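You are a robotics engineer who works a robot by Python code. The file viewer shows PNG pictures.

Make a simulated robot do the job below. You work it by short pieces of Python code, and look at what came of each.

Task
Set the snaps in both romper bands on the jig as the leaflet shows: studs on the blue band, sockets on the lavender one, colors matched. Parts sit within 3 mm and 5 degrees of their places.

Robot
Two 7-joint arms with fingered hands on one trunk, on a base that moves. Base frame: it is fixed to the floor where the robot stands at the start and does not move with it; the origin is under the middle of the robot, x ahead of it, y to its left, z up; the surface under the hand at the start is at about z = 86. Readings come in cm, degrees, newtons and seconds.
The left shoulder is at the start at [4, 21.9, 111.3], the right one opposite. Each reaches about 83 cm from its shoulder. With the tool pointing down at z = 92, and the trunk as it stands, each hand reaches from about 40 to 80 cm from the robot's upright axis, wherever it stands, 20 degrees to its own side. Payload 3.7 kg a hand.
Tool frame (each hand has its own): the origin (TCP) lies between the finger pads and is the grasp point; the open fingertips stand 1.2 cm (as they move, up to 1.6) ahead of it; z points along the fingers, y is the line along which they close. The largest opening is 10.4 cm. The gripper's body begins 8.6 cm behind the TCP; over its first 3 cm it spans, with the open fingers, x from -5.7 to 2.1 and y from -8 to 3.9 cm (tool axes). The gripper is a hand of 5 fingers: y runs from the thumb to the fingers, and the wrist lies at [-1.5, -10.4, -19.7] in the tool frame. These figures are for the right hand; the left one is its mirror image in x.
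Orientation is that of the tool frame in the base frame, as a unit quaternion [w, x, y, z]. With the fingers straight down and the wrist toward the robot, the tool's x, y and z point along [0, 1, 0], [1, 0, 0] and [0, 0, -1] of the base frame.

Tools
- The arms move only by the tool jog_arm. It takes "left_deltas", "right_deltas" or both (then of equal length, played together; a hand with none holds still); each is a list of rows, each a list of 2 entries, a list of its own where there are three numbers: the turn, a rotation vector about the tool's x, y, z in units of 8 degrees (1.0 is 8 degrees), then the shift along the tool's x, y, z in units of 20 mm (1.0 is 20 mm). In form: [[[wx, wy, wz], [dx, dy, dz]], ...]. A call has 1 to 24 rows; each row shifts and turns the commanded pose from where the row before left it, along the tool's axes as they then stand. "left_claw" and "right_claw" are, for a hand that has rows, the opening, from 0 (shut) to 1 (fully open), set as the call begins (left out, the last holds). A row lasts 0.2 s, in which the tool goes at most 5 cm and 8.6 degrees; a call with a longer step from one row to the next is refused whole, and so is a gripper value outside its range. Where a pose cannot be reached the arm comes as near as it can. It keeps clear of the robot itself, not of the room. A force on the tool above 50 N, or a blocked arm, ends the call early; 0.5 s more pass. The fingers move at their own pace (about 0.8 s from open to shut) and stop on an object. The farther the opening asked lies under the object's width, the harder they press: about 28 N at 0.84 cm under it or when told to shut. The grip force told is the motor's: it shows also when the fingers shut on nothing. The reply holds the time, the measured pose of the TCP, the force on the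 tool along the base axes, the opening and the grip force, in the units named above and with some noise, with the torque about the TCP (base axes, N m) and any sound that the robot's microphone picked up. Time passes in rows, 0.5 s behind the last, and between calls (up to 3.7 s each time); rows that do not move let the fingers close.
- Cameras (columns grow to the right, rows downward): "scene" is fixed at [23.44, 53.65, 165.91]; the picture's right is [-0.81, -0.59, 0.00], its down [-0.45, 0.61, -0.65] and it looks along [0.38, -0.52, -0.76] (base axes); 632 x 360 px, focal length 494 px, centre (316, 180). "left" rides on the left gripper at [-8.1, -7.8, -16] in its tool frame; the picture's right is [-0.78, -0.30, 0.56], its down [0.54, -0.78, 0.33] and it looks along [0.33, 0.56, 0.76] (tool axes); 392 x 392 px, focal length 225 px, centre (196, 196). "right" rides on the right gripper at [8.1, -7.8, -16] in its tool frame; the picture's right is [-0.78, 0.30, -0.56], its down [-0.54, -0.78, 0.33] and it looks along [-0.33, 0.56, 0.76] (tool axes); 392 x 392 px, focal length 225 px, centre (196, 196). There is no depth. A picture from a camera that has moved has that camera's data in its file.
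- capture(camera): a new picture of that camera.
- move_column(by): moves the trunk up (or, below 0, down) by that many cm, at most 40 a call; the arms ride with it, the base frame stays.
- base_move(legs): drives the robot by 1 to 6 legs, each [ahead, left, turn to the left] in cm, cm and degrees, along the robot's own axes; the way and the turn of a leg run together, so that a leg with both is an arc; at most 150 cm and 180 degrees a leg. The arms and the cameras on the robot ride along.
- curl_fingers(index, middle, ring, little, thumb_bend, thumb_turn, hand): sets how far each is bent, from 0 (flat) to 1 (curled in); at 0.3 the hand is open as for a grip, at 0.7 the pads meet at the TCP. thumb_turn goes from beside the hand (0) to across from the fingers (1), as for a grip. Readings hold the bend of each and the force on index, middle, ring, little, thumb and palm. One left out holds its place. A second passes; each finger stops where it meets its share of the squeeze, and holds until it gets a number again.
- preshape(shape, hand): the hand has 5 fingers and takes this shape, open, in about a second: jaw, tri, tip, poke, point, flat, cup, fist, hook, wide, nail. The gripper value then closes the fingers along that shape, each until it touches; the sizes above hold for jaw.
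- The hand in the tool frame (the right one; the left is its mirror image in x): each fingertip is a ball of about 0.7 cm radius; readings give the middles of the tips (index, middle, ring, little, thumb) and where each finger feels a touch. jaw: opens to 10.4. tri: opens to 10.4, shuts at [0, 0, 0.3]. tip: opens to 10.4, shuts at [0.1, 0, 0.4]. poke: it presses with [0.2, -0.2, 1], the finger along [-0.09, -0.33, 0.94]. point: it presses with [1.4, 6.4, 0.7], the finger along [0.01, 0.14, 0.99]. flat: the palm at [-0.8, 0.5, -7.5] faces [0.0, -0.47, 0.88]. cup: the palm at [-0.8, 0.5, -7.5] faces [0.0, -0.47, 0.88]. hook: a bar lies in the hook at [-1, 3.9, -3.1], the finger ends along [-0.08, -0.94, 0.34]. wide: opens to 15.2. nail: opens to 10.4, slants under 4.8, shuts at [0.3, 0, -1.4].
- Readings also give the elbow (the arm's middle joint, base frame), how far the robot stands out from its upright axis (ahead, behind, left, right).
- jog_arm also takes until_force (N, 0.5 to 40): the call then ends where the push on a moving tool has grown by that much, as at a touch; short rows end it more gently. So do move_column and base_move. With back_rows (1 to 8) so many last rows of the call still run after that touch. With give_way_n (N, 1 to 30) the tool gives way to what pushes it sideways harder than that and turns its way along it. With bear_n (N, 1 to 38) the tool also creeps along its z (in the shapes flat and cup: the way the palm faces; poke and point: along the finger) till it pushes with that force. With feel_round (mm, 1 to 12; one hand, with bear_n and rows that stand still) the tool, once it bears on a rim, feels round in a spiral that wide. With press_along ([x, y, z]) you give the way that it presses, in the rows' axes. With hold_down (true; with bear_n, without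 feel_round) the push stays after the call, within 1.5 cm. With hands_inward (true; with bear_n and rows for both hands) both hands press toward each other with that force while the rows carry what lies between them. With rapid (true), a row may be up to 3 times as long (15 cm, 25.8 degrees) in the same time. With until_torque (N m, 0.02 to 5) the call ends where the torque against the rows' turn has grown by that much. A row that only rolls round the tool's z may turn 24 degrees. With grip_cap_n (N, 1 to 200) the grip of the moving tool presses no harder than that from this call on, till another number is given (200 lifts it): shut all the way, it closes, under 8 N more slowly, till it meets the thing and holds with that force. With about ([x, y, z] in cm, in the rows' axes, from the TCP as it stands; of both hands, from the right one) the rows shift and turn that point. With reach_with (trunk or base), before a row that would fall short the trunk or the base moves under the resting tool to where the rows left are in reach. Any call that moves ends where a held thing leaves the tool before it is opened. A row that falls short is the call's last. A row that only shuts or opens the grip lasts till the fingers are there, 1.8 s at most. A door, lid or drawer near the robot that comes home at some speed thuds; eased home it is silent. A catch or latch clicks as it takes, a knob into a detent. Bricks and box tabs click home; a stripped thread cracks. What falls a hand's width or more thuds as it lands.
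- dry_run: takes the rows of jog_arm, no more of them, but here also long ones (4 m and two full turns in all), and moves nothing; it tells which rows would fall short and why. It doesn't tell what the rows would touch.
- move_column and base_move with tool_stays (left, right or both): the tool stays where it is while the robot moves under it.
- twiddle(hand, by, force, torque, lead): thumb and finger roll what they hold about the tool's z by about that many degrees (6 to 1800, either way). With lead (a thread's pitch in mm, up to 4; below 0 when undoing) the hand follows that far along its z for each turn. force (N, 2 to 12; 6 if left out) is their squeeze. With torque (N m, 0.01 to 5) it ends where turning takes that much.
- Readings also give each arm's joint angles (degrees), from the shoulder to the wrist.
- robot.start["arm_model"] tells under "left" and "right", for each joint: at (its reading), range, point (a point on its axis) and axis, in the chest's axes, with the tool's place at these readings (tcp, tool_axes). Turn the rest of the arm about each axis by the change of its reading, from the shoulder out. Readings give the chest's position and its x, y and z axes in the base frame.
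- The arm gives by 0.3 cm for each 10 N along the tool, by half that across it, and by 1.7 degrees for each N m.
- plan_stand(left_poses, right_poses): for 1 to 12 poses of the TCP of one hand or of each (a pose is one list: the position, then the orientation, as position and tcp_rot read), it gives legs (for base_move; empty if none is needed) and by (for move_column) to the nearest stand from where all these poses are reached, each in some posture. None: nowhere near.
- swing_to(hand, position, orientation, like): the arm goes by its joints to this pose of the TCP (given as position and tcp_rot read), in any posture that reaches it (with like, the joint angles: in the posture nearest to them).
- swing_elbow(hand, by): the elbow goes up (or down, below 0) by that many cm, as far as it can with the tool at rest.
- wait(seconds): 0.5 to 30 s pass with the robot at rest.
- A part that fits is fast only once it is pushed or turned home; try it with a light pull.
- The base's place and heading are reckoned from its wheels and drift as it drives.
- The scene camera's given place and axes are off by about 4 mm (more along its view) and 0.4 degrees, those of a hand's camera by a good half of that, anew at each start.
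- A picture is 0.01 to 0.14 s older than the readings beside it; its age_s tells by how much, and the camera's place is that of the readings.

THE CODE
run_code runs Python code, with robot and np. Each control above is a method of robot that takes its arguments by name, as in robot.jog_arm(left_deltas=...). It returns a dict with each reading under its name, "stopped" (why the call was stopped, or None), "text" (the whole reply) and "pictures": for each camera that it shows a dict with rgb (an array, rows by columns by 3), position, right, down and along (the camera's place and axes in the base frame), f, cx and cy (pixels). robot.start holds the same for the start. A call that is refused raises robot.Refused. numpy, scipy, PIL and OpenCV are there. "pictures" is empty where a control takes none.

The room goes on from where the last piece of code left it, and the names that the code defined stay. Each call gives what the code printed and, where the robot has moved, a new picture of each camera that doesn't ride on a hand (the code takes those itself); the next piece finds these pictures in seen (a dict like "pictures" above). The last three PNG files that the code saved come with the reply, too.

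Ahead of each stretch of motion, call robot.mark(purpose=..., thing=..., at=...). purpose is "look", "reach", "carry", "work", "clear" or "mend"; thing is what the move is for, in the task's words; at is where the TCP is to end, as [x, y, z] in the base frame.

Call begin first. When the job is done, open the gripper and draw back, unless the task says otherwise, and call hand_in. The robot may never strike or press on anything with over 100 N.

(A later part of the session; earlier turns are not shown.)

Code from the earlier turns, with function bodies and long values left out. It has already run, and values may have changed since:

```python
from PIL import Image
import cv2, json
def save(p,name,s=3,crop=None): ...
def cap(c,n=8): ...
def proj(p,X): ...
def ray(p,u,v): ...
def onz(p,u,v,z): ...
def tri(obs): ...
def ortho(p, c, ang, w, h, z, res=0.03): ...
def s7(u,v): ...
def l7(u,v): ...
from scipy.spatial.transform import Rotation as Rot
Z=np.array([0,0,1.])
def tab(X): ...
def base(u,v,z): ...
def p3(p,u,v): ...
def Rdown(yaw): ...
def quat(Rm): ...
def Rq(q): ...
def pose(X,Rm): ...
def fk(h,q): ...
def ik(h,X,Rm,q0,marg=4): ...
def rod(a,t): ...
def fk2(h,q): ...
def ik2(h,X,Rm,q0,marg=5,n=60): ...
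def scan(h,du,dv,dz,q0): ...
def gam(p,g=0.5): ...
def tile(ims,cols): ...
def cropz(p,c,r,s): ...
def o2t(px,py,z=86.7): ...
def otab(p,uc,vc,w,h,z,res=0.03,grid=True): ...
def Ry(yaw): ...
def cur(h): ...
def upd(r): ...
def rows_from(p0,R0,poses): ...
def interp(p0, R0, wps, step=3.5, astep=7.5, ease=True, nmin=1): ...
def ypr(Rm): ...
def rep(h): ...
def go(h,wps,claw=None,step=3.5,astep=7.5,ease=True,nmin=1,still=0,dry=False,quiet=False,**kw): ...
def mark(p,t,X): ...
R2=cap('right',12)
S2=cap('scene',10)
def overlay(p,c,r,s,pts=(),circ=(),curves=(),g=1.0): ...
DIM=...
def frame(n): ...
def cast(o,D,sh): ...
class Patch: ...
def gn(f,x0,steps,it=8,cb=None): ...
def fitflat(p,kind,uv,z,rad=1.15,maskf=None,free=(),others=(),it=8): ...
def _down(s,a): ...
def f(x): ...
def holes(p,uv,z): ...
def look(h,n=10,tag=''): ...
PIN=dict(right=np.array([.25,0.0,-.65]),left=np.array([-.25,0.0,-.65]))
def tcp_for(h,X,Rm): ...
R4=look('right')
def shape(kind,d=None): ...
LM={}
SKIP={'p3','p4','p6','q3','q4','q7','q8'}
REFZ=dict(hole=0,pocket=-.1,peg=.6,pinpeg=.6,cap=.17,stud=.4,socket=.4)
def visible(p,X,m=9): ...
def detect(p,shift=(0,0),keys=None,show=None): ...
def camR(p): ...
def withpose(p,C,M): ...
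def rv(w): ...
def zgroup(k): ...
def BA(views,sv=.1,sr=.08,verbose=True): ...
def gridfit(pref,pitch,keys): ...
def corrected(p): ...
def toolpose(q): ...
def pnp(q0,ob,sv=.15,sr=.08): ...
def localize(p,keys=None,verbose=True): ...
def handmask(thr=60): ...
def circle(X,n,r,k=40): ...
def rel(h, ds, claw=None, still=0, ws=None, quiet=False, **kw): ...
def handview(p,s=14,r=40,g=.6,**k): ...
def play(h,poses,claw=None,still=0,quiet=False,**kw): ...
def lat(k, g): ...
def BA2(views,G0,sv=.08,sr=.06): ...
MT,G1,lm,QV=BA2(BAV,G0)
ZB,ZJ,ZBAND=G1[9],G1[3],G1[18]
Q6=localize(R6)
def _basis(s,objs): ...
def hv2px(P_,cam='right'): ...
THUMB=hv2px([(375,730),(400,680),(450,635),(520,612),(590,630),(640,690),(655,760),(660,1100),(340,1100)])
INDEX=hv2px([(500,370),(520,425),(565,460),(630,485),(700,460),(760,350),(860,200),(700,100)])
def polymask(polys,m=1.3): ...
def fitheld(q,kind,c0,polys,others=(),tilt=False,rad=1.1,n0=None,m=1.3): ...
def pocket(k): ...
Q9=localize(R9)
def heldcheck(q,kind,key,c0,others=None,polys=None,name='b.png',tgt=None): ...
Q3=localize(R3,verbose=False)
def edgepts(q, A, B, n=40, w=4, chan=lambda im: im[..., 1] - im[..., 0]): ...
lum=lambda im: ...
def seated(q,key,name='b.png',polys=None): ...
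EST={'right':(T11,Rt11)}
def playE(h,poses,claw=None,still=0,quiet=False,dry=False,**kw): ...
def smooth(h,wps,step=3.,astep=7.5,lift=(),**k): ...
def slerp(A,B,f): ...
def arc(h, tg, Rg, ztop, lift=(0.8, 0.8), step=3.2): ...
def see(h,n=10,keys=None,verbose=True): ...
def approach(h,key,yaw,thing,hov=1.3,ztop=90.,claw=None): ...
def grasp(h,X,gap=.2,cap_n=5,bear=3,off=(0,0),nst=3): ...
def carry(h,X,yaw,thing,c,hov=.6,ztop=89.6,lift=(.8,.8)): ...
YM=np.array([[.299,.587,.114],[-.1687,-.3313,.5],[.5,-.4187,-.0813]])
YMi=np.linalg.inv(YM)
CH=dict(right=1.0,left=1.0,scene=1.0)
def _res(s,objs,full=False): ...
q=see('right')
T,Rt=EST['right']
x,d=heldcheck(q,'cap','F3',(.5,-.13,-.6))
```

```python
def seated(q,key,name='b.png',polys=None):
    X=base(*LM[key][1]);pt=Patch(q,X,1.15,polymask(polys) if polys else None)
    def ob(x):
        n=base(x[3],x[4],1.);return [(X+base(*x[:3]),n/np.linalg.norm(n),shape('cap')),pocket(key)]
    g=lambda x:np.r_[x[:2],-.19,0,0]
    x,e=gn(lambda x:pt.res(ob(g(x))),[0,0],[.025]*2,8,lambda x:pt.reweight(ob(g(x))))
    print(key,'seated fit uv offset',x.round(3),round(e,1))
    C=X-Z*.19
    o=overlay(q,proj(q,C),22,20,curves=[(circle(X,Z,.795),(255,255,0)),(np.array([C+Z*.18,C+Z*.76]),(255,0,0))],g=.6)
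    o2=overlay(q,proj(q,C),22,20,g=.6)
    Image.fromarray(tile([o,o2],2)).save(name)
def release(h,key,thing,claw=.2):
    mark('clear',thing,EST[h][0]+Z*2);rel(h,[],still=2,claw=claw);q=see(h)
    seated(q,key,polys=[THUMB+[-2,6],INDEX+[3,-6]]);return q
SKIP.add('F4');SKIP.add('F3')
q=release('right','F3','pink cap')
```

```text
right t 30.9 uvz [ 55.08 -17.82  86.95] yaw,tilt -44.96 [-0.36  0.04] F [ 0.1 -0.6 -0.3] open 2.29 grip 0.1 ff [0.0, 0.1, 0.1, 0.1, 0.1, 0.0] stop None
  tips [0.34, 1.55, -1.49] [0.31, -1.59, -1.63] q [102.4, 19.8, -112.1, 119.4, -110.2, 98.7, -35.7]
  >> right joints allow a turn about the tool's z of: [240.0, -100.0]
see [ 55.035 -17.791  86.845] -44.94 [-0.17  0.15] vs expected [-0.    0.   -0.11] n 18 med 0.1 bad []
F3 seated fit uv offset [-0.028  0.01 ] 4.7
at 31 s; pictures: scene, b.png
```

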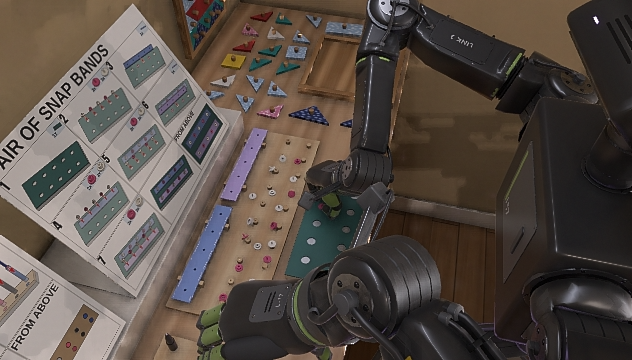

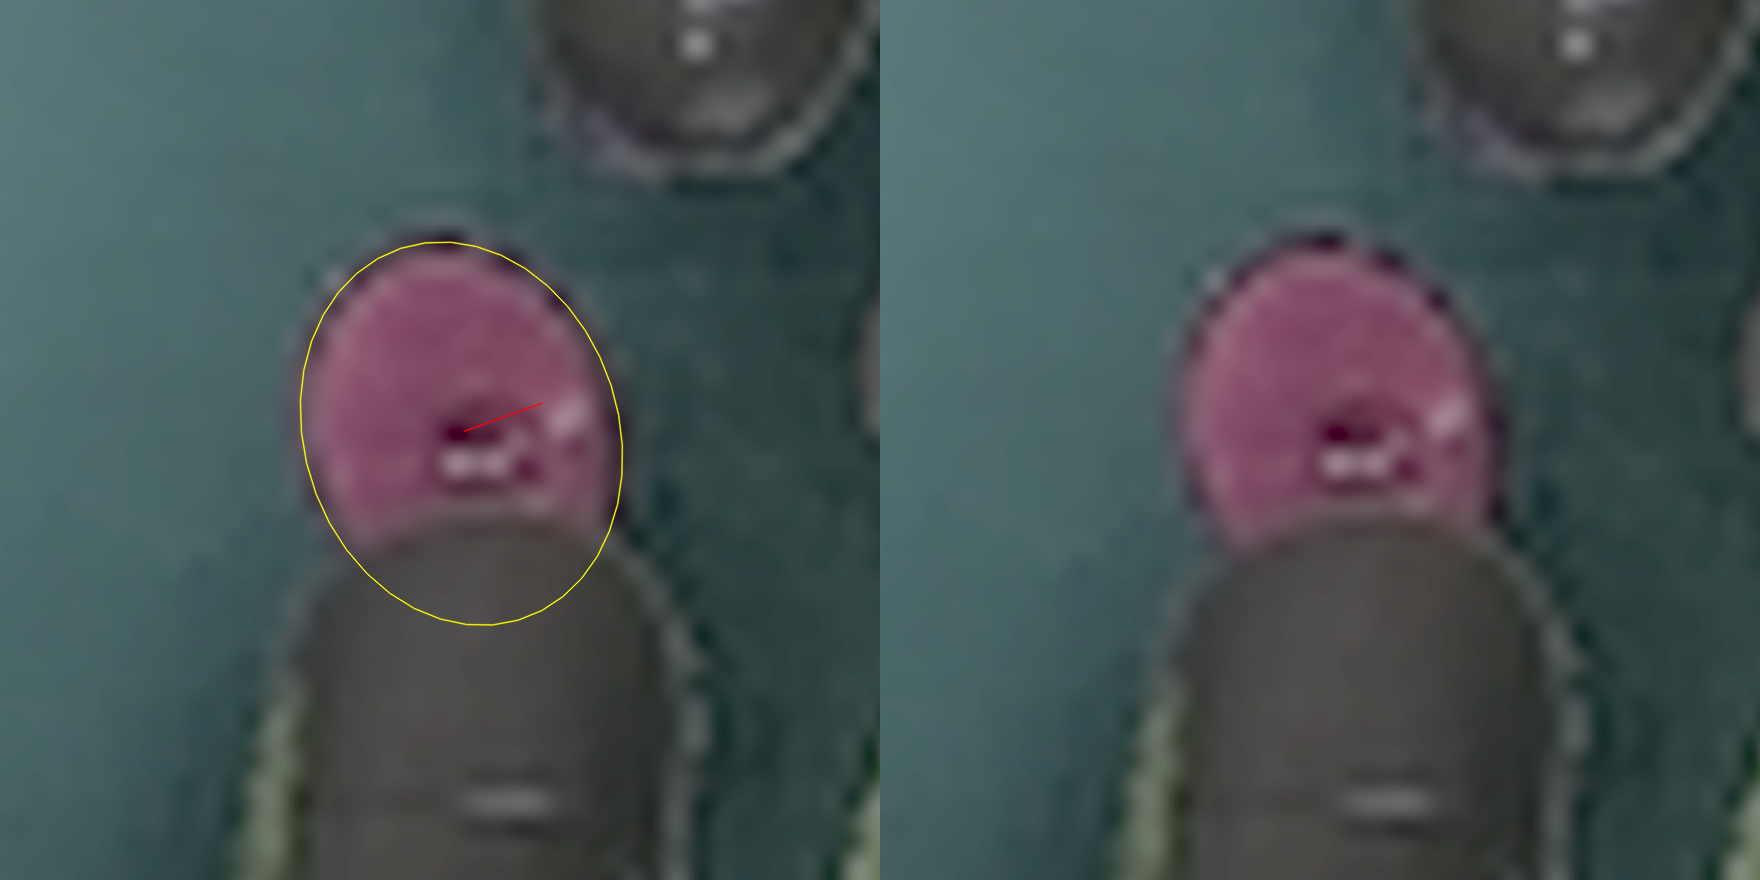

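```python
S2['cam']='scene';MT['scene']=np.zeros(6)
def locscene(p,init=None,keys=None):
    p['cam']='scene';q=p if init is None else withpose(p,init['position'],camR(init))
    ob=detect(q,shift=(0,0) if init is not None else (.25,-.2),keys=keys or (lambda k:k[0] in 'FLBpq' and k not in('p0','p1','q0','q1')))
    q2,x,e=pnp(q,ob,sv=.6,sr=.5);print(tab(x[:3]).round(2),x[3:].round(2),{k:float(v) for k,v in e.items()});return q2
sk=set(SKIP);SKIP-= {'F3','F4'};QS=locscene(S2);QS=locscene(S2,QS);SKIP=sk
Q2=QV[4];T2,Rt2=toolpose(Q2)
c_r=proj(R2,R2['tcp']+R2['R']@np.array([.25,0,-1.4]));c_s=proj(S2,R2['tcp']+R2['R']@np.array([.25,0,-3]))
def pr(u,v): return (Q2,*(c_r+(np.array([u,v])+.5)/10-70))
def ps(u,v): return (QS,*(c_s+(np.array([u,v])+.5)/16-40))
for nm,a,b in [('thumb joint screw',(510,1185),(918,780)),('thumb tip centre',(635,925),(762,757)),('index tip centre',(768,480),(440,712)),('index joint',(800,300),(320,690))]:
    X,e=tri([pr(*a),ps(*b)]);print(nm,(Rt2.T@(X-T2)).round(2),e)
Image.fromarray(overlay(QS,proj(QS,T2+Rt2@np.array([.25,0,-2])),30,24,pts=[(T2+Rt2@np.array([.4,y,-.68]),(255,255,0)) for y in np.arange(-5,5.1,1)]+[(T2+Rt2@np.array([.4,y,-1.68]),(0,255,255)) for y in np.arange(-5,5.1,1)],g=.6)).save('a.png')
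```

```text
[ 0.76 -0.25  0.15] [-0.1   0.63 -0.13] {'L0': 1.0, 'B0': 0.11, 'F0': 0.61, 'L1': 1.42, 'B1': 0.57, 'F1': 0.33, 'L2': 0.96, 'B2': 0.69, 'F2': 0.05, 'L3': 2.22, 'B3': 1.17, 'F3': 0.09, 'B4': 0.51, 'F4': 0.29, 'p2': 0.73, 'q2': 0.68, 'p5': 0.66, 'q5': 0.92, 'q6': 1.09, 'p7': 0.58, 'p8': 1.03, 'p9': 1.21, 'q9': 0.44}
[ 0.    0.22 -0.75] [-0.09 -0.52 -0.57] {'L0': 0.07, 'B0': 1.73, 'F0': 0.07, 'L1': 0.1, 'B1': 1.76, 'F1': 0.04, 'L2': 0.07, 'B2': 1.58, 'F2': 0.08, 'L3': 0.04, 'B3': 1.95, 'F3': 0.15, 'L4': 2.02, 'B4': 0.23, 'F4': 0.05, 'p2': 0.45, 'q2': 1.53, 'p5': 0.09, 'q5': 0.09, 'q6': 0.24, 'p7': 0.2, 'p8': 0.24, 'p9': 0.07, 'q9': 0.25}
thumb joint screw [ 1.02 -4.36 -1.96] [array([-0.2 ,  0.44]), array([-0.14, -0.05])]
thumb tip centre [ 0.43 -2.12 -1.36] [array([-0.43,  0.51]), array([-0.19, -0.14])]
index tip centre [ 0.36  2.21 -1.07] [array([ 0.23, -0.13]), array([0.06, 0.1 ])]
index joint [ 0.9   3.65 -1.6 ] [array([ 0.37, -0.18]), array([0.08, 0.16])]
at 31 s; pictures: a.png
```

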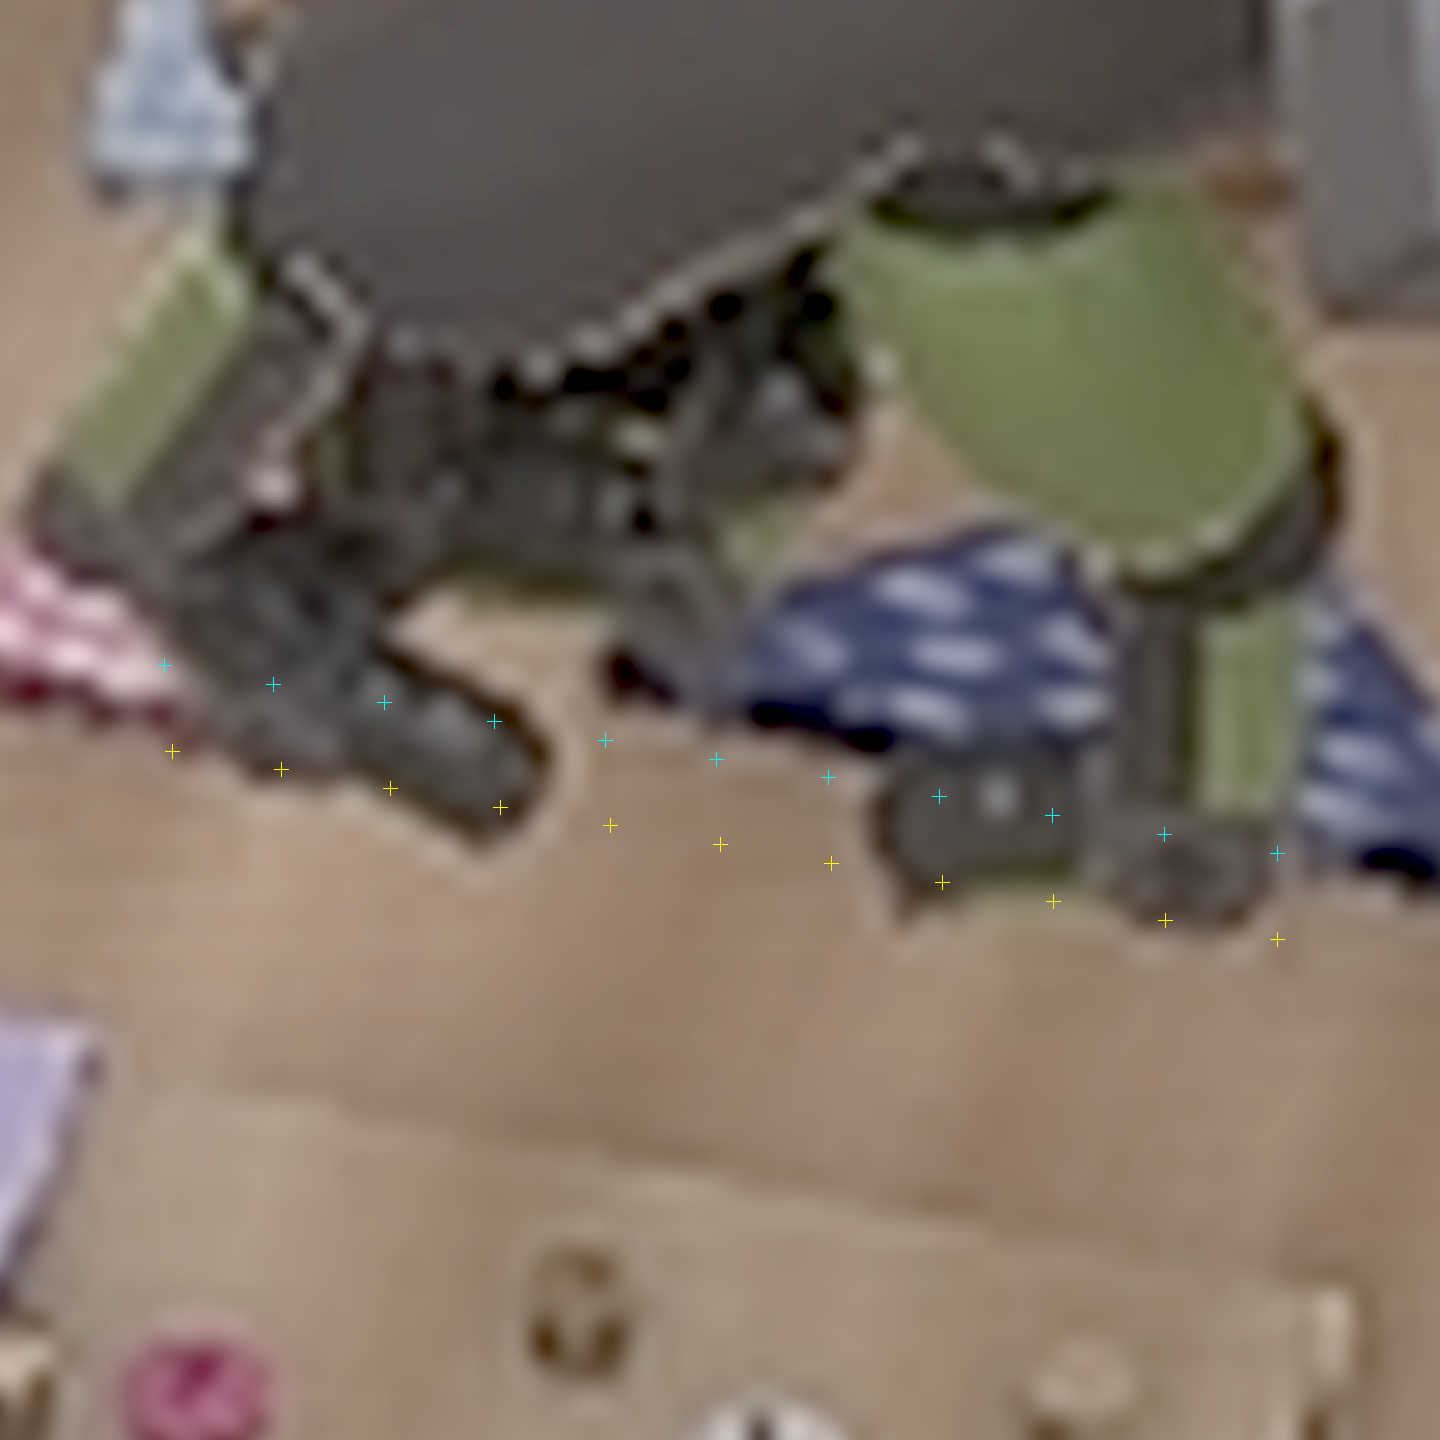

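```python
def pegobj(k): return (base(*LM[k][1]),Z,shape(LM[k][0]))
def nvec(tilt,az): t,a=np.radians(tilt),np.radians(az);return base(np.sin(t)*np.cos(a),np.sin(t)*np.sin(a),np.cos(t))
def fittilt(views,kind,x0,peg,rad=1.15,it=8,free=(),masks=None):
    # x: u,v,height of bottom-face centre over the board, tilt, azimuth of the face normal
    X0=base(x0[0],x0[1],ZB+x0[2])+nvec(*x0[3:5])*.15
    views=[q for q in views if masks or visible(q,X0,10)];pts=[Patch(q,X0,rad,masks) for q in views]
    ob=lambda x:[(base(x[0],x[1],ZB+x[2]),nvec(x[3],x[4]),shape(kind,dict(zip(free,x[5:]))))]+([pegobj(peg)] if peg else [])
    x,e=gn(lambda x:np.concatenate([pt.res(ob(x)) for pt in pts]),list(x0)+[DIM[kind][k] for k in free],[.03,.03,.03,2.5,3]+[.025]*len(free),it,lambda x:[pt.reweight(ob(x)) for pt in pts])
    return x,e,[cv2.resize(pt.view(ob(x),6),(360,180)) for pt in pts]
ALLQ=[QV[0],QV[1],QV[2],QV[3],QV[4],Q3,Q4:=localize(R4,verbose=False),Q9,q]
TILT={};ims=[]
for k,kind,x0,peg in [('c8','cap',(67.8,-24.6,.55,48,-15),'q7'),('c18','cap',(62.15,-19.1,.55,48,90),'p6'),('k9','socket',(66.7,-28.4,.5,40,110),'q8'),('k16','socket',(63.0,-10.8,.5,45,12),'p4'),('k5','socket',(67.85,-10.8,.5,45,20),'q4'),('c4','cap',(67.85,-6.8,.55,48,-28),'q3')]:
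    x,e,v=fittilt(ALLQ,kind,x0,peg);TILT[k]=[kind,x,peg];print(k,x.round(2),round(e,1),len(v));ims+=v[:10]+[np.zeros((180,360,3),np.uint8)]*(-len(v)%5)
Image.fromarray(tile(ims,5)).save('a.png')
```

```text
c8 [ 67.83 -24.64   0.42  45.48 -15.39] 6.8 8
c18 [ 62.08 -19.17   0.43  56.3   99.82] 5.2 5
k9 [ 66.68 -28.3    0.5   38.59 117.4 ] 8.8 8
k16 [ 63.14 -10.81   0.32  47.79  37.14] 6.3 3
k5 [ 67.85 -10.6    0.36  41.77  17.75] 7.6 3
c4 [ 67.77  -6.89   0.64  47.73 -16.24] 7.1 3
at 31 s; pictures: a.png
```

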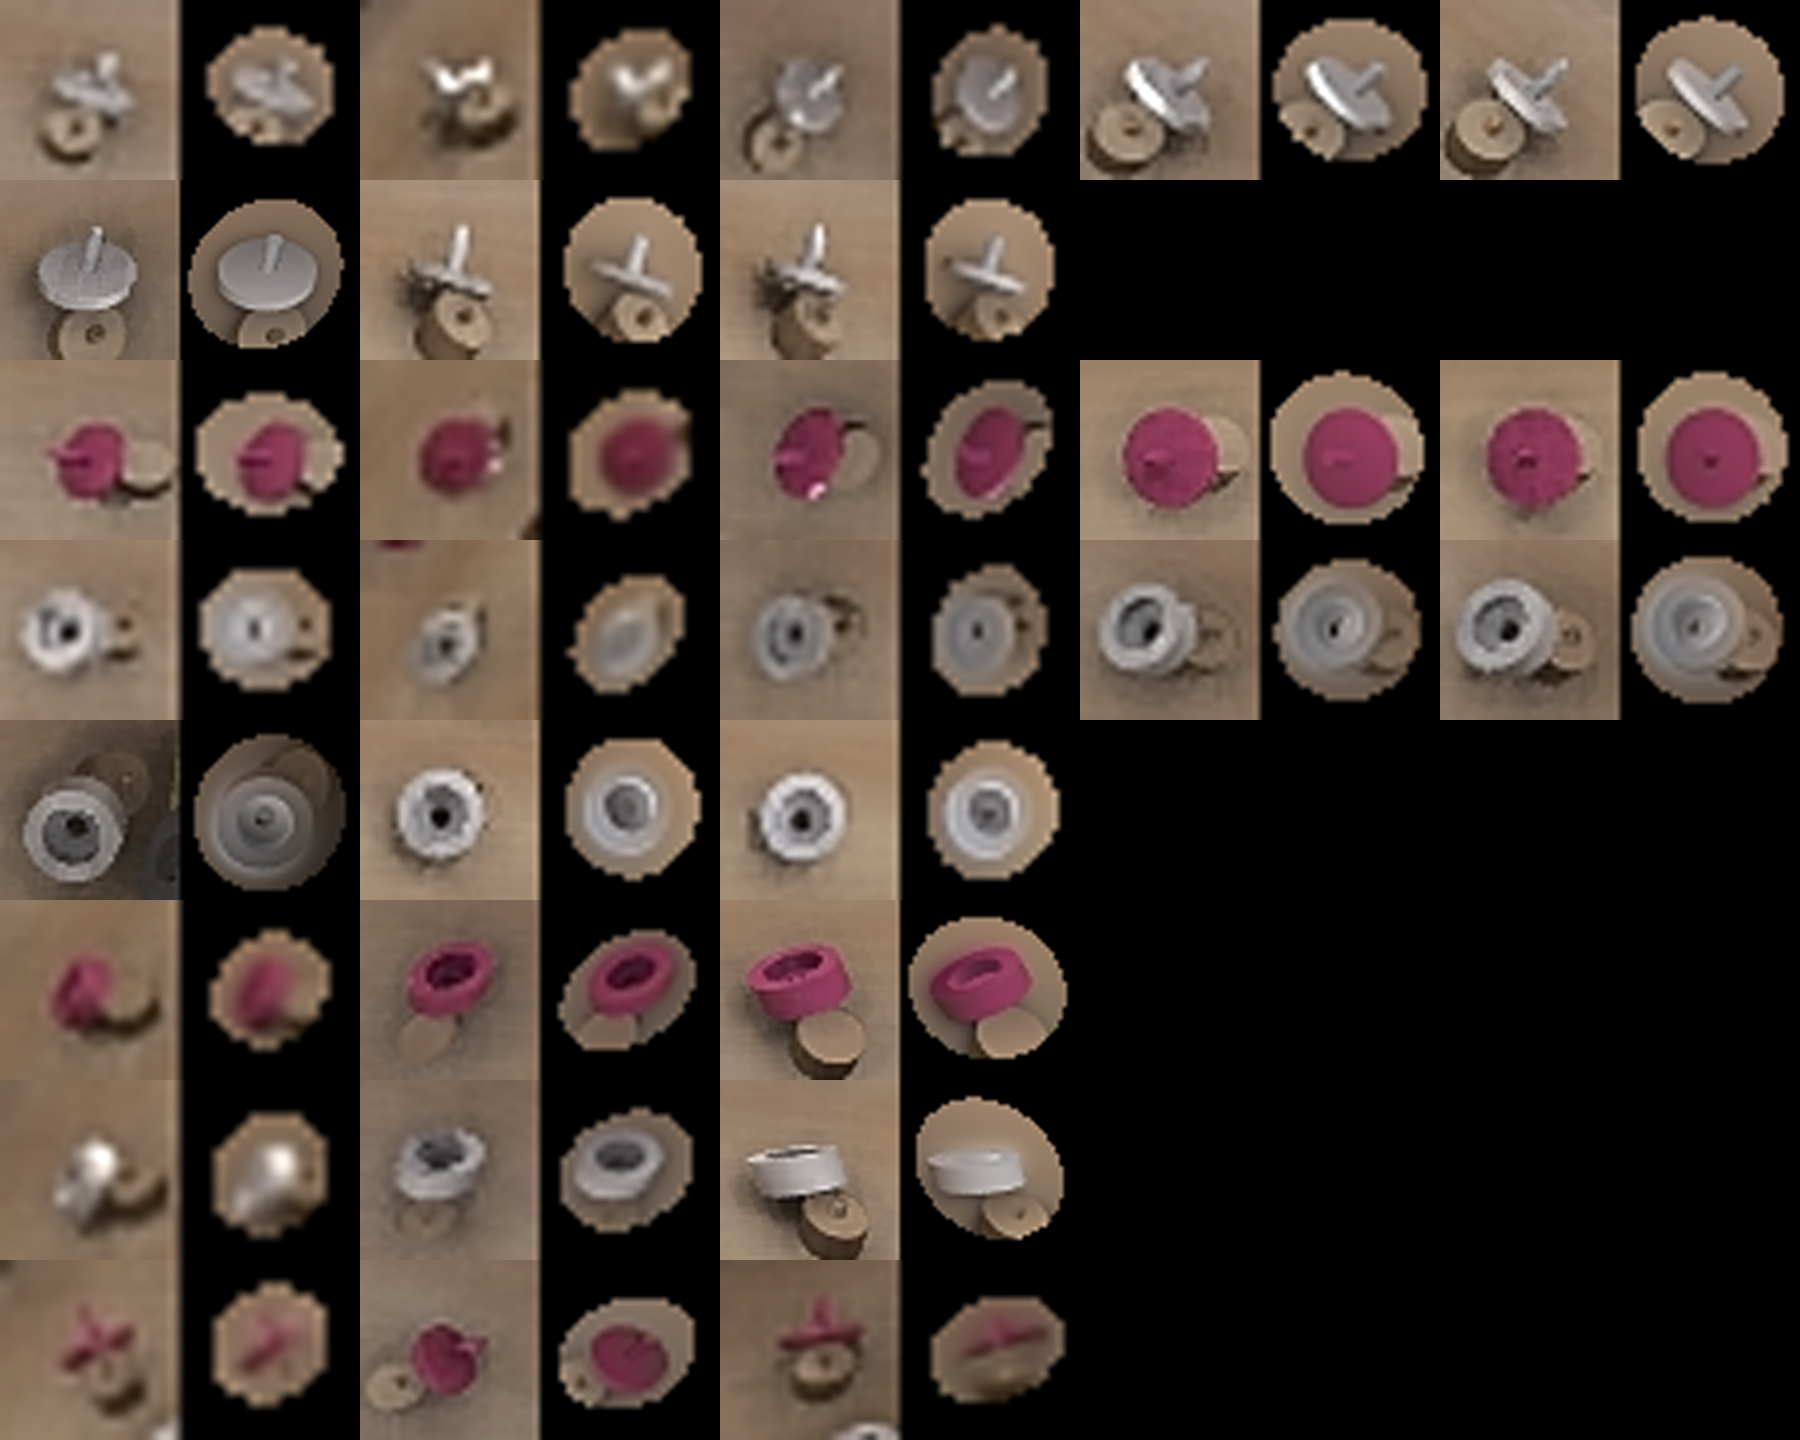

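```python
_shape2=shape
def shape(kind,d=None):
    if kind=='cap':
        d={**DIM[kind],**(d or {})};h1=d['h']-.2
        return [('d',d['t'],0,d['r']),('c',d['r'],0,d['t']),('c',d['rp'],d['t'],h1),('d',h1,0,d['rp']),('c',d['rp']*.65,h1,d['h']),('d',0,0,d['r'])]
    return _shape2(kind,d)
DIM['cap']['h']=.95
x,e,v=fittilt([QV[4],Q3,Q4,Q9,q],'cap',TILT['c8'][1],'q7',rad=1.2,free=('r','t','h','rp'),it=10);print(x.round(3),e);ims=v
x,e,v=fittilt([QV[2],QV[4],Q3,Q4,Q9,q],'socket',TILT['k9'][1],'q8',free=('r','t','h','rb','ri'),it=10);print(x.round(3),e);ims+=v[:5]
x,e,v=fittilt([QV[1],QV[2],q],'socket',TILT['k5'][1],'q4',free=('r','t','h','rb','ri'),it=10);print(x.round(3),e);ims+=v
x,e,v=fittilt([QV[4],Q3,Q9,q],'stud',[*LM['s7'][1][:2],0,1,0],'q6',free=('r','t','h','rb','ri'),it=10);print(x.round(3),e);ims+=v
Image.fromarray(tile(ims,5)).save('a.png')
```

```text
[ 67.799 -24.635   0.397  47.266 -15.657   0.741   0.224   0.961   0.127] 6.460119866530167
[ 66.723 -28.34    0.322  37.668 114.966   0.647   0.169   0.526   0.435
   0.147] 8.37415805200695
[ 67.798 -10.635   0.327  48.082  21.664   0.727   0.258   0.561   0.45
   0.278] 7.012398679222221
[ 6.6099e+01 -1.8755e+01 -5.2000e-02 -2.1940e+00  8.9510e+00  7.3100e-01
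  1.9100e-01  5.8200e-01  4.3100e-01  1.7500e-01] 6.2478665396556705
at 31 s; pictures: a.png
```

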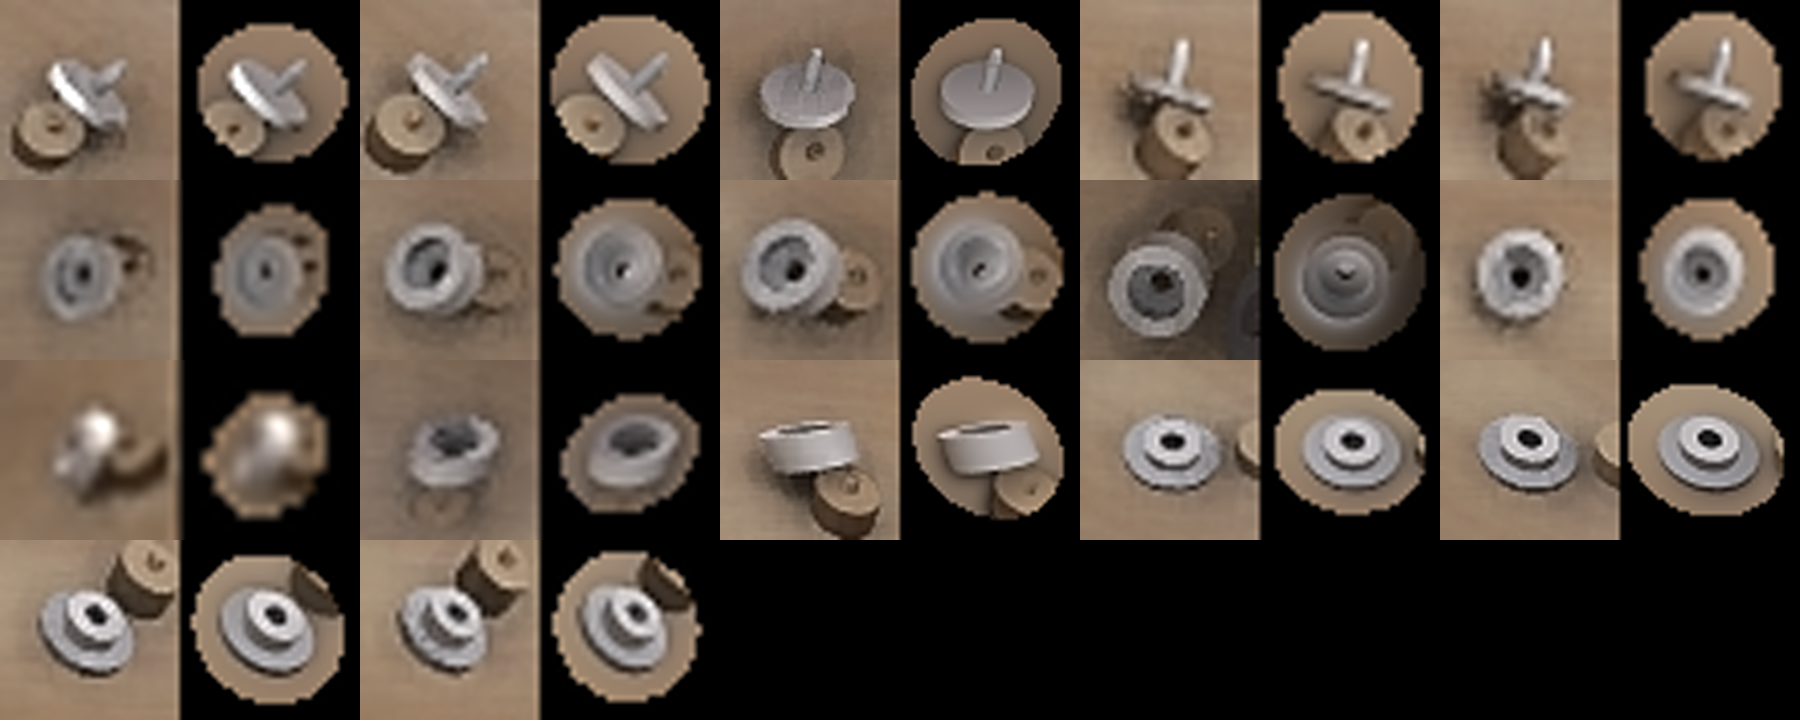

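```python
DIM['cap']=dict(r=.755,t=.21,rp=.125,h=.97);DIM['stud']=dict(r=.72,t=.2,rb=.43,h=.58,ri=.175);DIM['socket']=dict(r=.71,t=.22,rb=.44,h=.55,ri=.175)
for k,kind,vs in [('p5','peg',[QV[0],QV[2],Q9,q]),('p7','peg',[QV[2],QV[4],Q3,Q4,q]),('q5','pinpeg',[QV[0],QV[2],Q9,q]),('q6','pinpeg',[QV[2],QV[4],Q3,Q4,q]),('c19','cap',[QV[2],QV[4],Q3,Q4,q]),('c6','cap',[QV[2],QV[4],Q3,Q9,q])]:
    X0=base(*LM[k][1])+Z*.3;pts=[Patch(v_,X0,1.0) for v_ in vs if visible(v_,X0,10)];fr=dict(peg=('r','h'),pinpeg=('r','h','hp'),cap=('r','t','h'))[kind]
    ob=lambda x:[(base(*x[:3]),Z,shape(kind,dict(zip(fr,x[3:]))))]
    x,e=gn(lambda x:np.concatenate([pt.res(ob(x)) for pt in pts]),[*LM[k][1][:2],86.62]+[DIM[kind][f_]+(.1 if kind!='cap' and f_!='r' else 0) for f_ in fr],[.025]*(3+len(fr)),9,lambda x:[pt.reweight(ob(x)) for pt in pts]);print(k,x.round(3),round(e,1),LM[k][1].round(3))
```

```text
p5 [ 62.216 -15.422  86.576   0.507   0.763] 6.9 [ 62.204 -15.414  86.723]
p7 [ 62.125 -24.411  86.686   0.515   0.657] 7.0 [ 62.124 -24.413  86.723]
q5 [ 67.011 -15.454  86.608   0.509   0.769   1.073] 4.9 [ 67.019 -15.457  86.723]
q6 [ 66.975 -19.956  86.638   0.516   0.737   1.013] 6.8 [ 66.979 -19.957  86.723]
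c19 [ 62.853 -23.299  86.609   0.748   0.263   0.984] 6.5 [ 62.857 -23.29   86.723]
c6 [ 69.686 -16.949  86.711   0.751   0.183   0.945] 5.5 [ 69.688 -16.947  86.723]
at 31 s; pictures: none, as the robot has not moved
```

```python
ZB=86.62;DIM['peg']=dict(r=.51,h=.74);DIM['pinpeg']=dict(r=.51,h=.74,rp=.11,hp=1.03);REFZ.update(peg=.74,pinpeg=.74,cap=.21,stud=.45,socket=.5)
for k in LM:
    if k[0] in 'pqcsk': LM[k][1][2]=ZB
def refit(k,views,peg=None):
    kind=LM[k][0];X0=base(*LM[k][1])+Z*.25;pts=[Patch(v_,X0,1.05) for v_ in views if visible(v_,X0,8)]
    ob=lambda x:[(base(x[0],x[1],LM[k][1][2]),Z,shape(kind))]+([pegobj(peg)] if peg else [])
    x,e=gn(lambda x:np.concatenate([pt.res(ob(x)) for pt in pts]),LM[k][1][:2],[.03]*2,7,lambda x:[pt.reweight(ob(x)) for pt in pts]);print(k,LM[k][1][:2].round(2),x.round(2),round(e,1),len(pts));LM[k][1][:2]=x
LM['c15']=['cap',np.array([62.28,-6.4,ZB+.74])];SKIP|={'c15'}
LM['c13'][1][:2]=(62.25,-3.25)
for k,peg in [('c6',None),('c19','p7'),('c17','p5'),('s7','q6'),('s20','p8')]: refit(k,[QV[2],QV[4],Q3,Q4,Q9,q],peg)
for k,peg in [('c13','p2'),('c15',None),('s14',None),('s12','p1'),('s3','q2'),('k1','q0'),('k11',None)]: refit(k,[QV[1],QV[3],QS],peg)
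GONE={'c10'}
def partpts(kind,X,n):
    D=DIM[kind];P_=[]
    rings={'cap':[(D['r'],0),(D['r'],D.get('t',0)),(.1,.6),(.05,D['h'])],'stud':[(D['r'],.2),(D.get('rb',0),D['h'])],'socket':[(D['r'],0),(D['r'],D['h'])],'peg':[(D['r'],.3),(D['r'],D['h']),(.2,D['h'])],'pinpeg':[(D['r'],.3),(D['r'],D['h']),(.11,1.03)]}[kind]
    return np.concatenate([circle(X+n*z,n,r,20) for r,z in rings])
def obstacles(excl=()):
    O={}
    for k,(kind,X) in LM.items():
        if k in GONE or k in excl or kind in('hole','pocket'):continue
        O[k]=partpts(kind,base(*X),Z)
    for k,(kind,x,peg) in TILT.items():
        if k in GONE or k in excl:continue
        O[k]=partpts(kind,base(x[0],x[1],ZB+x[2]+.1),nvec(x[3],x[4]))
    g=np.array([(a,b) for a in np.arange(-8.7,2.91,.29) for b in np.arange(-12.2,12.21,.4)]);c,s=np.cos(np.radians(-.5)),np.sin(np.radians(-.5))
    O['jig']=np.array([base(G1[0]+c*a-s*b,G1[1]+s*a+c*b,ZJ) for a,b in g])
    for nm,o in(('L',G1[12:14]),('B',G1[15:17])):
        if nm not in GONE: O[nm]=np.array([base(o[0]+c*a-s*b,o[1]+s*a+c*b,z) for a in np.arange(-1.7,1.71,.34) for b in np.arange(-10.4,10.41,.4) for z in(87.8,88.02)])
        O[nm+'post']=np.array([base(o[0]+c*(a+a0)-s*(b+b0),o[1]+s*(a+a0)+c*(b+b0),z) for a0 in(-2.1,2.1) for b0 in(-6.25,6.25) for a in(-.35,0,.35) for b in(-.4,0,.4) for z in(87.,87.5,88.)])
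    return O
def capsules(h,op):
    sx=1 if h=='right' else -1;y=op/2+.75
    C=[((.42,-y-.1,-1.38),(.3,-y-2.35,-1.97),.78),((.38,y-.05,-1.25),(.3,y+1.8,-2.1),.66),((.3,y+1.8,-2.1),(.3,y+3.6,-3.8),.72),((.3,-y-2.35,-1.97),(-.2,-y-2.6,-4.5),.8)]
    return [(np.array(a)*[sx,1,1],np.array(b)*[sx,1,1],r) for a,b,r in C]
def clearance(h,T,Rt,O,ops=(2.15,1.0)):
    best=(9,None)
    for k,P_ in O.items():
        Pl=(P_-T)@Rt
        if np.abs(Pl[:,:2]).max(1).min()>7:continue
        for op in ops:
            for a,b,r in capsules(h,op):
                t=np.clip((Pl-a)@(b-a)/((b-a)@(b-a)),0,1);d=(np.linalg.norm(Pl-a-t[:,None]*(b-a),axis=1)-r).min()
                if d<best[0]:best=(d,k)
    return best
PIN['right']=np.array([.40,-.12,-.57]);PIN['left']=np.array([-.40,-.12,-.57])
def yawscan(k,X=None,h='right',yaws=range(-105,106,15),dz=0):
    X=base(*LM[k][1]) if X is None else X;O=obstacles((k,)+(('p3',) if k=='c15' else ()));s=k.ljust(4)
    for y in yaws:
        d,w=clearance(h,tcp_for(h,X+Z*dz,Ry(y)),Ry(y),O);s+=' %d:%.2f%s'%(y,d,'('+w+')' if d<.2 else '')
    print(s)
for k in ['c6','c13','c15','c17','c19','s3','s7','s12','s14','s20','k1','k11']: yawscan(k)
```

```text
c6 [ 69.69 -16.95] [ 69.73 -16.96] 6.2 5
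c19 [ 62.86 -23.29] [ 62.85 -23.31] 6.1 6
c17 [ 63.61 -15.3 ] [ 63.64 -15.33] 5.3 3
s7 [ 66.06 -18.77] [ 66.1  -18.76] 6.8 5
s20 [ 63.32 -28.43] [ 63.34 -28.46] 4.9 6
c13 [62.25 -3.25] [62.37 -3.52] 6.2 3
c15 [62.28 -6.4 ] [62.28 -6.42] 7.5 2
s14 [64.59 -5.35] [64.61 -5.35] 8.9 2
s12 [63.24  2.01] [63.23  2.1 ] 8.1 3
s3 [66.39 -0.5 ] [66.8  -0.56] 5.9 3
k1 [66.89  5.89] [66.94  5.92] 8.0 3
k11 [63.52  5.57] [63.5   5.57] 6.4 3
c6   -105:0.78 -90:0.99 -75:0.49 -60:-0.14(L) -45:-0.61(Lpost) -30:-0.69(q5) -15:-0.63(L) 0:-0.59(L) 15:-0.63(L) 30:-0.60(L) 45:-0.57(L) 60:-0.11(L) 75:0.73 90:0.83 105:0.32
c13  -105:-0.69(p2) -90:-0.71(p2) -75:-0.68(p2) -60:-0.51(p2) -45:-0.30(s14) -30:-0.27(s14) -15:-0.25(jig) 0:-0.26(jig) 15:-0.21(jig) 30:0.03(jig) 45:0.04(p2) 60:-0.30(p2) 75:-0.76(c15) 90:-0.67(c15) 105:-0.63(c15)
c15  -105:0.23 -90:0.05(c13) -75:0.36 -60:0.83 -45:0.85 -30:0.54 -15:0.48 0:0.44 15:0.25 30:0.22 45:0.36 60:0.68 75:0.37 90:0.15(c13) 105:0.23
c17  -105:-0.21(c18) -90:-0.54(k16) -75:-0.17(k16) -60:0.14(p5) -45:-0.16(p5) -30:-0.47(p5) -15:-0.70(p5) 0:-0.70(p5) 15:-0.70(p5) 30:-0.64(p5) 45:-0.33(p5) 60:-0.64(c18) 75:-0.50(c18) 90:-0.12(k16) 105:0.04(k16)
c19  -105:-0.60(p7) -90:-0.45(c18) -75:-0.59(c18) -60:-0.01(p6) -45:0.49 -30:0.34 -15:-0.08(q7) 0:-0.06(p7) 15:-0.35(p7) 30:-0.64(p7) 45:-0.66(p7) 60:-0.71(p7) 75:-0.64(p7) 90:-0.54(p7) 105:-0.36(c18)
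s3   -105:-0.48(q1) -90:-0.55(q2) -75:-0.62(q2) -60:-0.55(q2) -45:-0.43(q2) -30:-0.10(q2) -15:0.23 0:0.25 15:-0.13(p2) 30:0.20 45:0.05(q2) 60:-0.24(q2) 75:-0.56(q2) 90:-0.70(q2) 105:-0.67(q2)
s7   -105:-0.60(q5) -90:-0.26(q6) -75:-0.59(q6) -60:-0.61(q6) -45:-0.61(q6) -30:-0.59(q6) -15:-0.23(q6) 0:-0.40(c18) 15:-0.40(c18) 30:-0.09(c6) 45:0.51 60:-0.02(q5) 75:-0.38(q5) 90:-0.38(q6) 105:-0.67(q6)
s12  -105:-0.23(k11) -90:-0.27(k11) -75:-0.37(p1) -60:-0.60(p1) -45:-0.67(p1) -30:-0.69(p1) -15:-0.66(p1) 0:-0.66(p1) 15:-0.43(p1) 30:-0.18(p1) 45:0.06(p1) 60:0.09(p2) 75:-0.25(p2) 90:-0.15(k11) 105:-0.20(p1)
s14  -105:0.51 -90:0.83 -75:0.16(p2) -60:-0.25(p2) -45:-0.55(c13) -30:-0.60(c4) -15:-0.59(c4) 0:-0.48(c15) 15:-0.68(c15) 30:-0.68(c15) 45:-0.63(c15) 60:-0.05(c15) 75:0.31 90:0.78 105:0.45
s20  -105:0.05(p8) -90:0.10(p7) -75:-0.22(p7) -60:0.06(p7) -45:0.11(p8) -30:-0.18(p8) -15:-0.47(p8) 0:-0.69(p8) 15:-0.70(p8) 30:-0.70(p8) 45:-0.67(p8) 60:-0.41(p8) 75:-0.11(p8) 90:0.18(p8) 105:0.06(p7)
k1   -105:-0.61(q0) -90:-0.63(q0) -75:-0.68(q0) -60:-0.40(q0) -45:-0.13(q0) -30:0.14(q0) -15:-0.13(p0) 0:-0.27(k11) 15:-0.24(k11) 30:-0.16(q0) 45:-0.46(q0) 60:-0.64(q0) 75:-0.56(q0) 90:-0.59(q0) 105:-0.52(q0)
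k11  -105:-0.36(p1) -90:-0.18(p0) -75:-0.59(p0) -60:-0.71(p0) -45:-0.67(p0) -30:-0.52(p0) -15:-0.11(p0) 0:-0.15(k1) 15:-0.13(k1) 30:-0.06(q0) 45:0.06(p1) 60:-0.44(p1) 75:-0.47(p1) 90:-0.22(s12) 105:-0.45(p0)
at 31 s; pictures: none, as the robot has not moved
```

```python
_interp=interp
def interp(p0,R0,wps,step=3.5,astep=7.5,ease=True,nmin=1):
    pts=[(p0,R0)]+list(wps);c=[0]
    for a,b in zip(pts[:-1],pts[1:]):
        c.append(c[-1]+max(np.linalg.norm(b[0]-a[0])/step,np.degrees(Rot.from_matrix(a[1].T@b[1]).magnitude())/astep,1e-6))
    T=c[-1]
    if ease and T>1.5:
        n=int(np.ceil(T+1.6));w=np.ones(n);w[0]=.55;w[-1]=.2;w[-2]=.6;s=np.cumsum(w)/w.sum()*T
    else:
        n=max(nmin,int(np.ceil(T)));s=np.arange(1,n+1)/n*T
    out=[]
    for x in s:
        i=min(max(np.searchsorted(c,x-1e-9)-1,0),len(pts)-2);f=(x-c[i])/(c[i+1]-c[i]);a,b=pts[i],pts[i+1]
        out.append((a[0]+(b[0]-a[0])*f,slerp(a[1],b[1],f)))
    return out
def approach(h,key,yaw,thing,hov=1.4,ztop=89.6,claw=None,X=None,Rg=None):
    X=base(*LM[key][1]) if X is None else X;Rg=Ry(yaw) if Rg is None else Rg;tg=tcp_for(h,X+Z*hov,Rg);poses=arc(h,tg,Rg,ztop)
    t=playE(h,poses,dry=True)
    if not t.startswith('every row'): print(t);return None
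    mark('reach',thing,tcp_for(h,X,Rg));playE(h,poses,claw=claw,still=1)
    SKIP.add(key);q=see(h);T,Rt=EST[h]
    print('part in tool',(Rt.T@(X-T)).round(2))
    if key in LM:
        kind=LM[key][0];D=DIM[kind];cv_=[(circle(X+Z*(D['h'] if kind=='socket' else D['t']),Z,D['r']),(0,255,0))]
    else: cv_=[]
    Image.fromarray(tile([cropz(q,(196,196),196,2.5),overlay(q,(197 if h=='right' else 195,232),35,14,curves=cv_,g=.6)],2)).save('a.png')
    return q
def carry(h,X,yaw,thing,c,hov=.5,ztop=89.4,lift=(.8,.8)):
    tg=X+Z*hov-Ry(yaw)@np.array(c);poses=arc(h,tg,Ry(yaw),ztop,lift=lift)
    t=playE(h,poses,dry=True)
    if not t.startswith('every row'): print(t);return None
    mark('carry',thing,tg-Z*hov);playE(h,poses,still=1);return see(h)
q=approach('right','c6',-85,'white cap')
```

```text
right t 33.3 uvz [ 69.42 -17.09  87.63] yaw,tilt -85.21 [ 0.06 -0.36] F [-0.1 -0.8 -0.5] open 2.0 grip 0.1 ff [0.0, 0.1, 0.0, 0.1, 0.0, 0.1] stop None
  tips [0.21, 1.75, -1.35] [0.37, -1.79, -1.44] q [97.7, 2.4, -112.9, 62.9, -95.1, 103.4, -37.8]
  >> right joints allow a turn about the tool's z of: [40.0, -130.0]
see [ 69.337 -16.985  87.506] -85.2 [-0.06 -0.24] vs expected [-0.01  0.13  0.06] n 8 med 0.12 bad ['L3', 'L4']
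part in tool [0.4  0.   0.88]
at 33 s; pictures: scene, a.png
```

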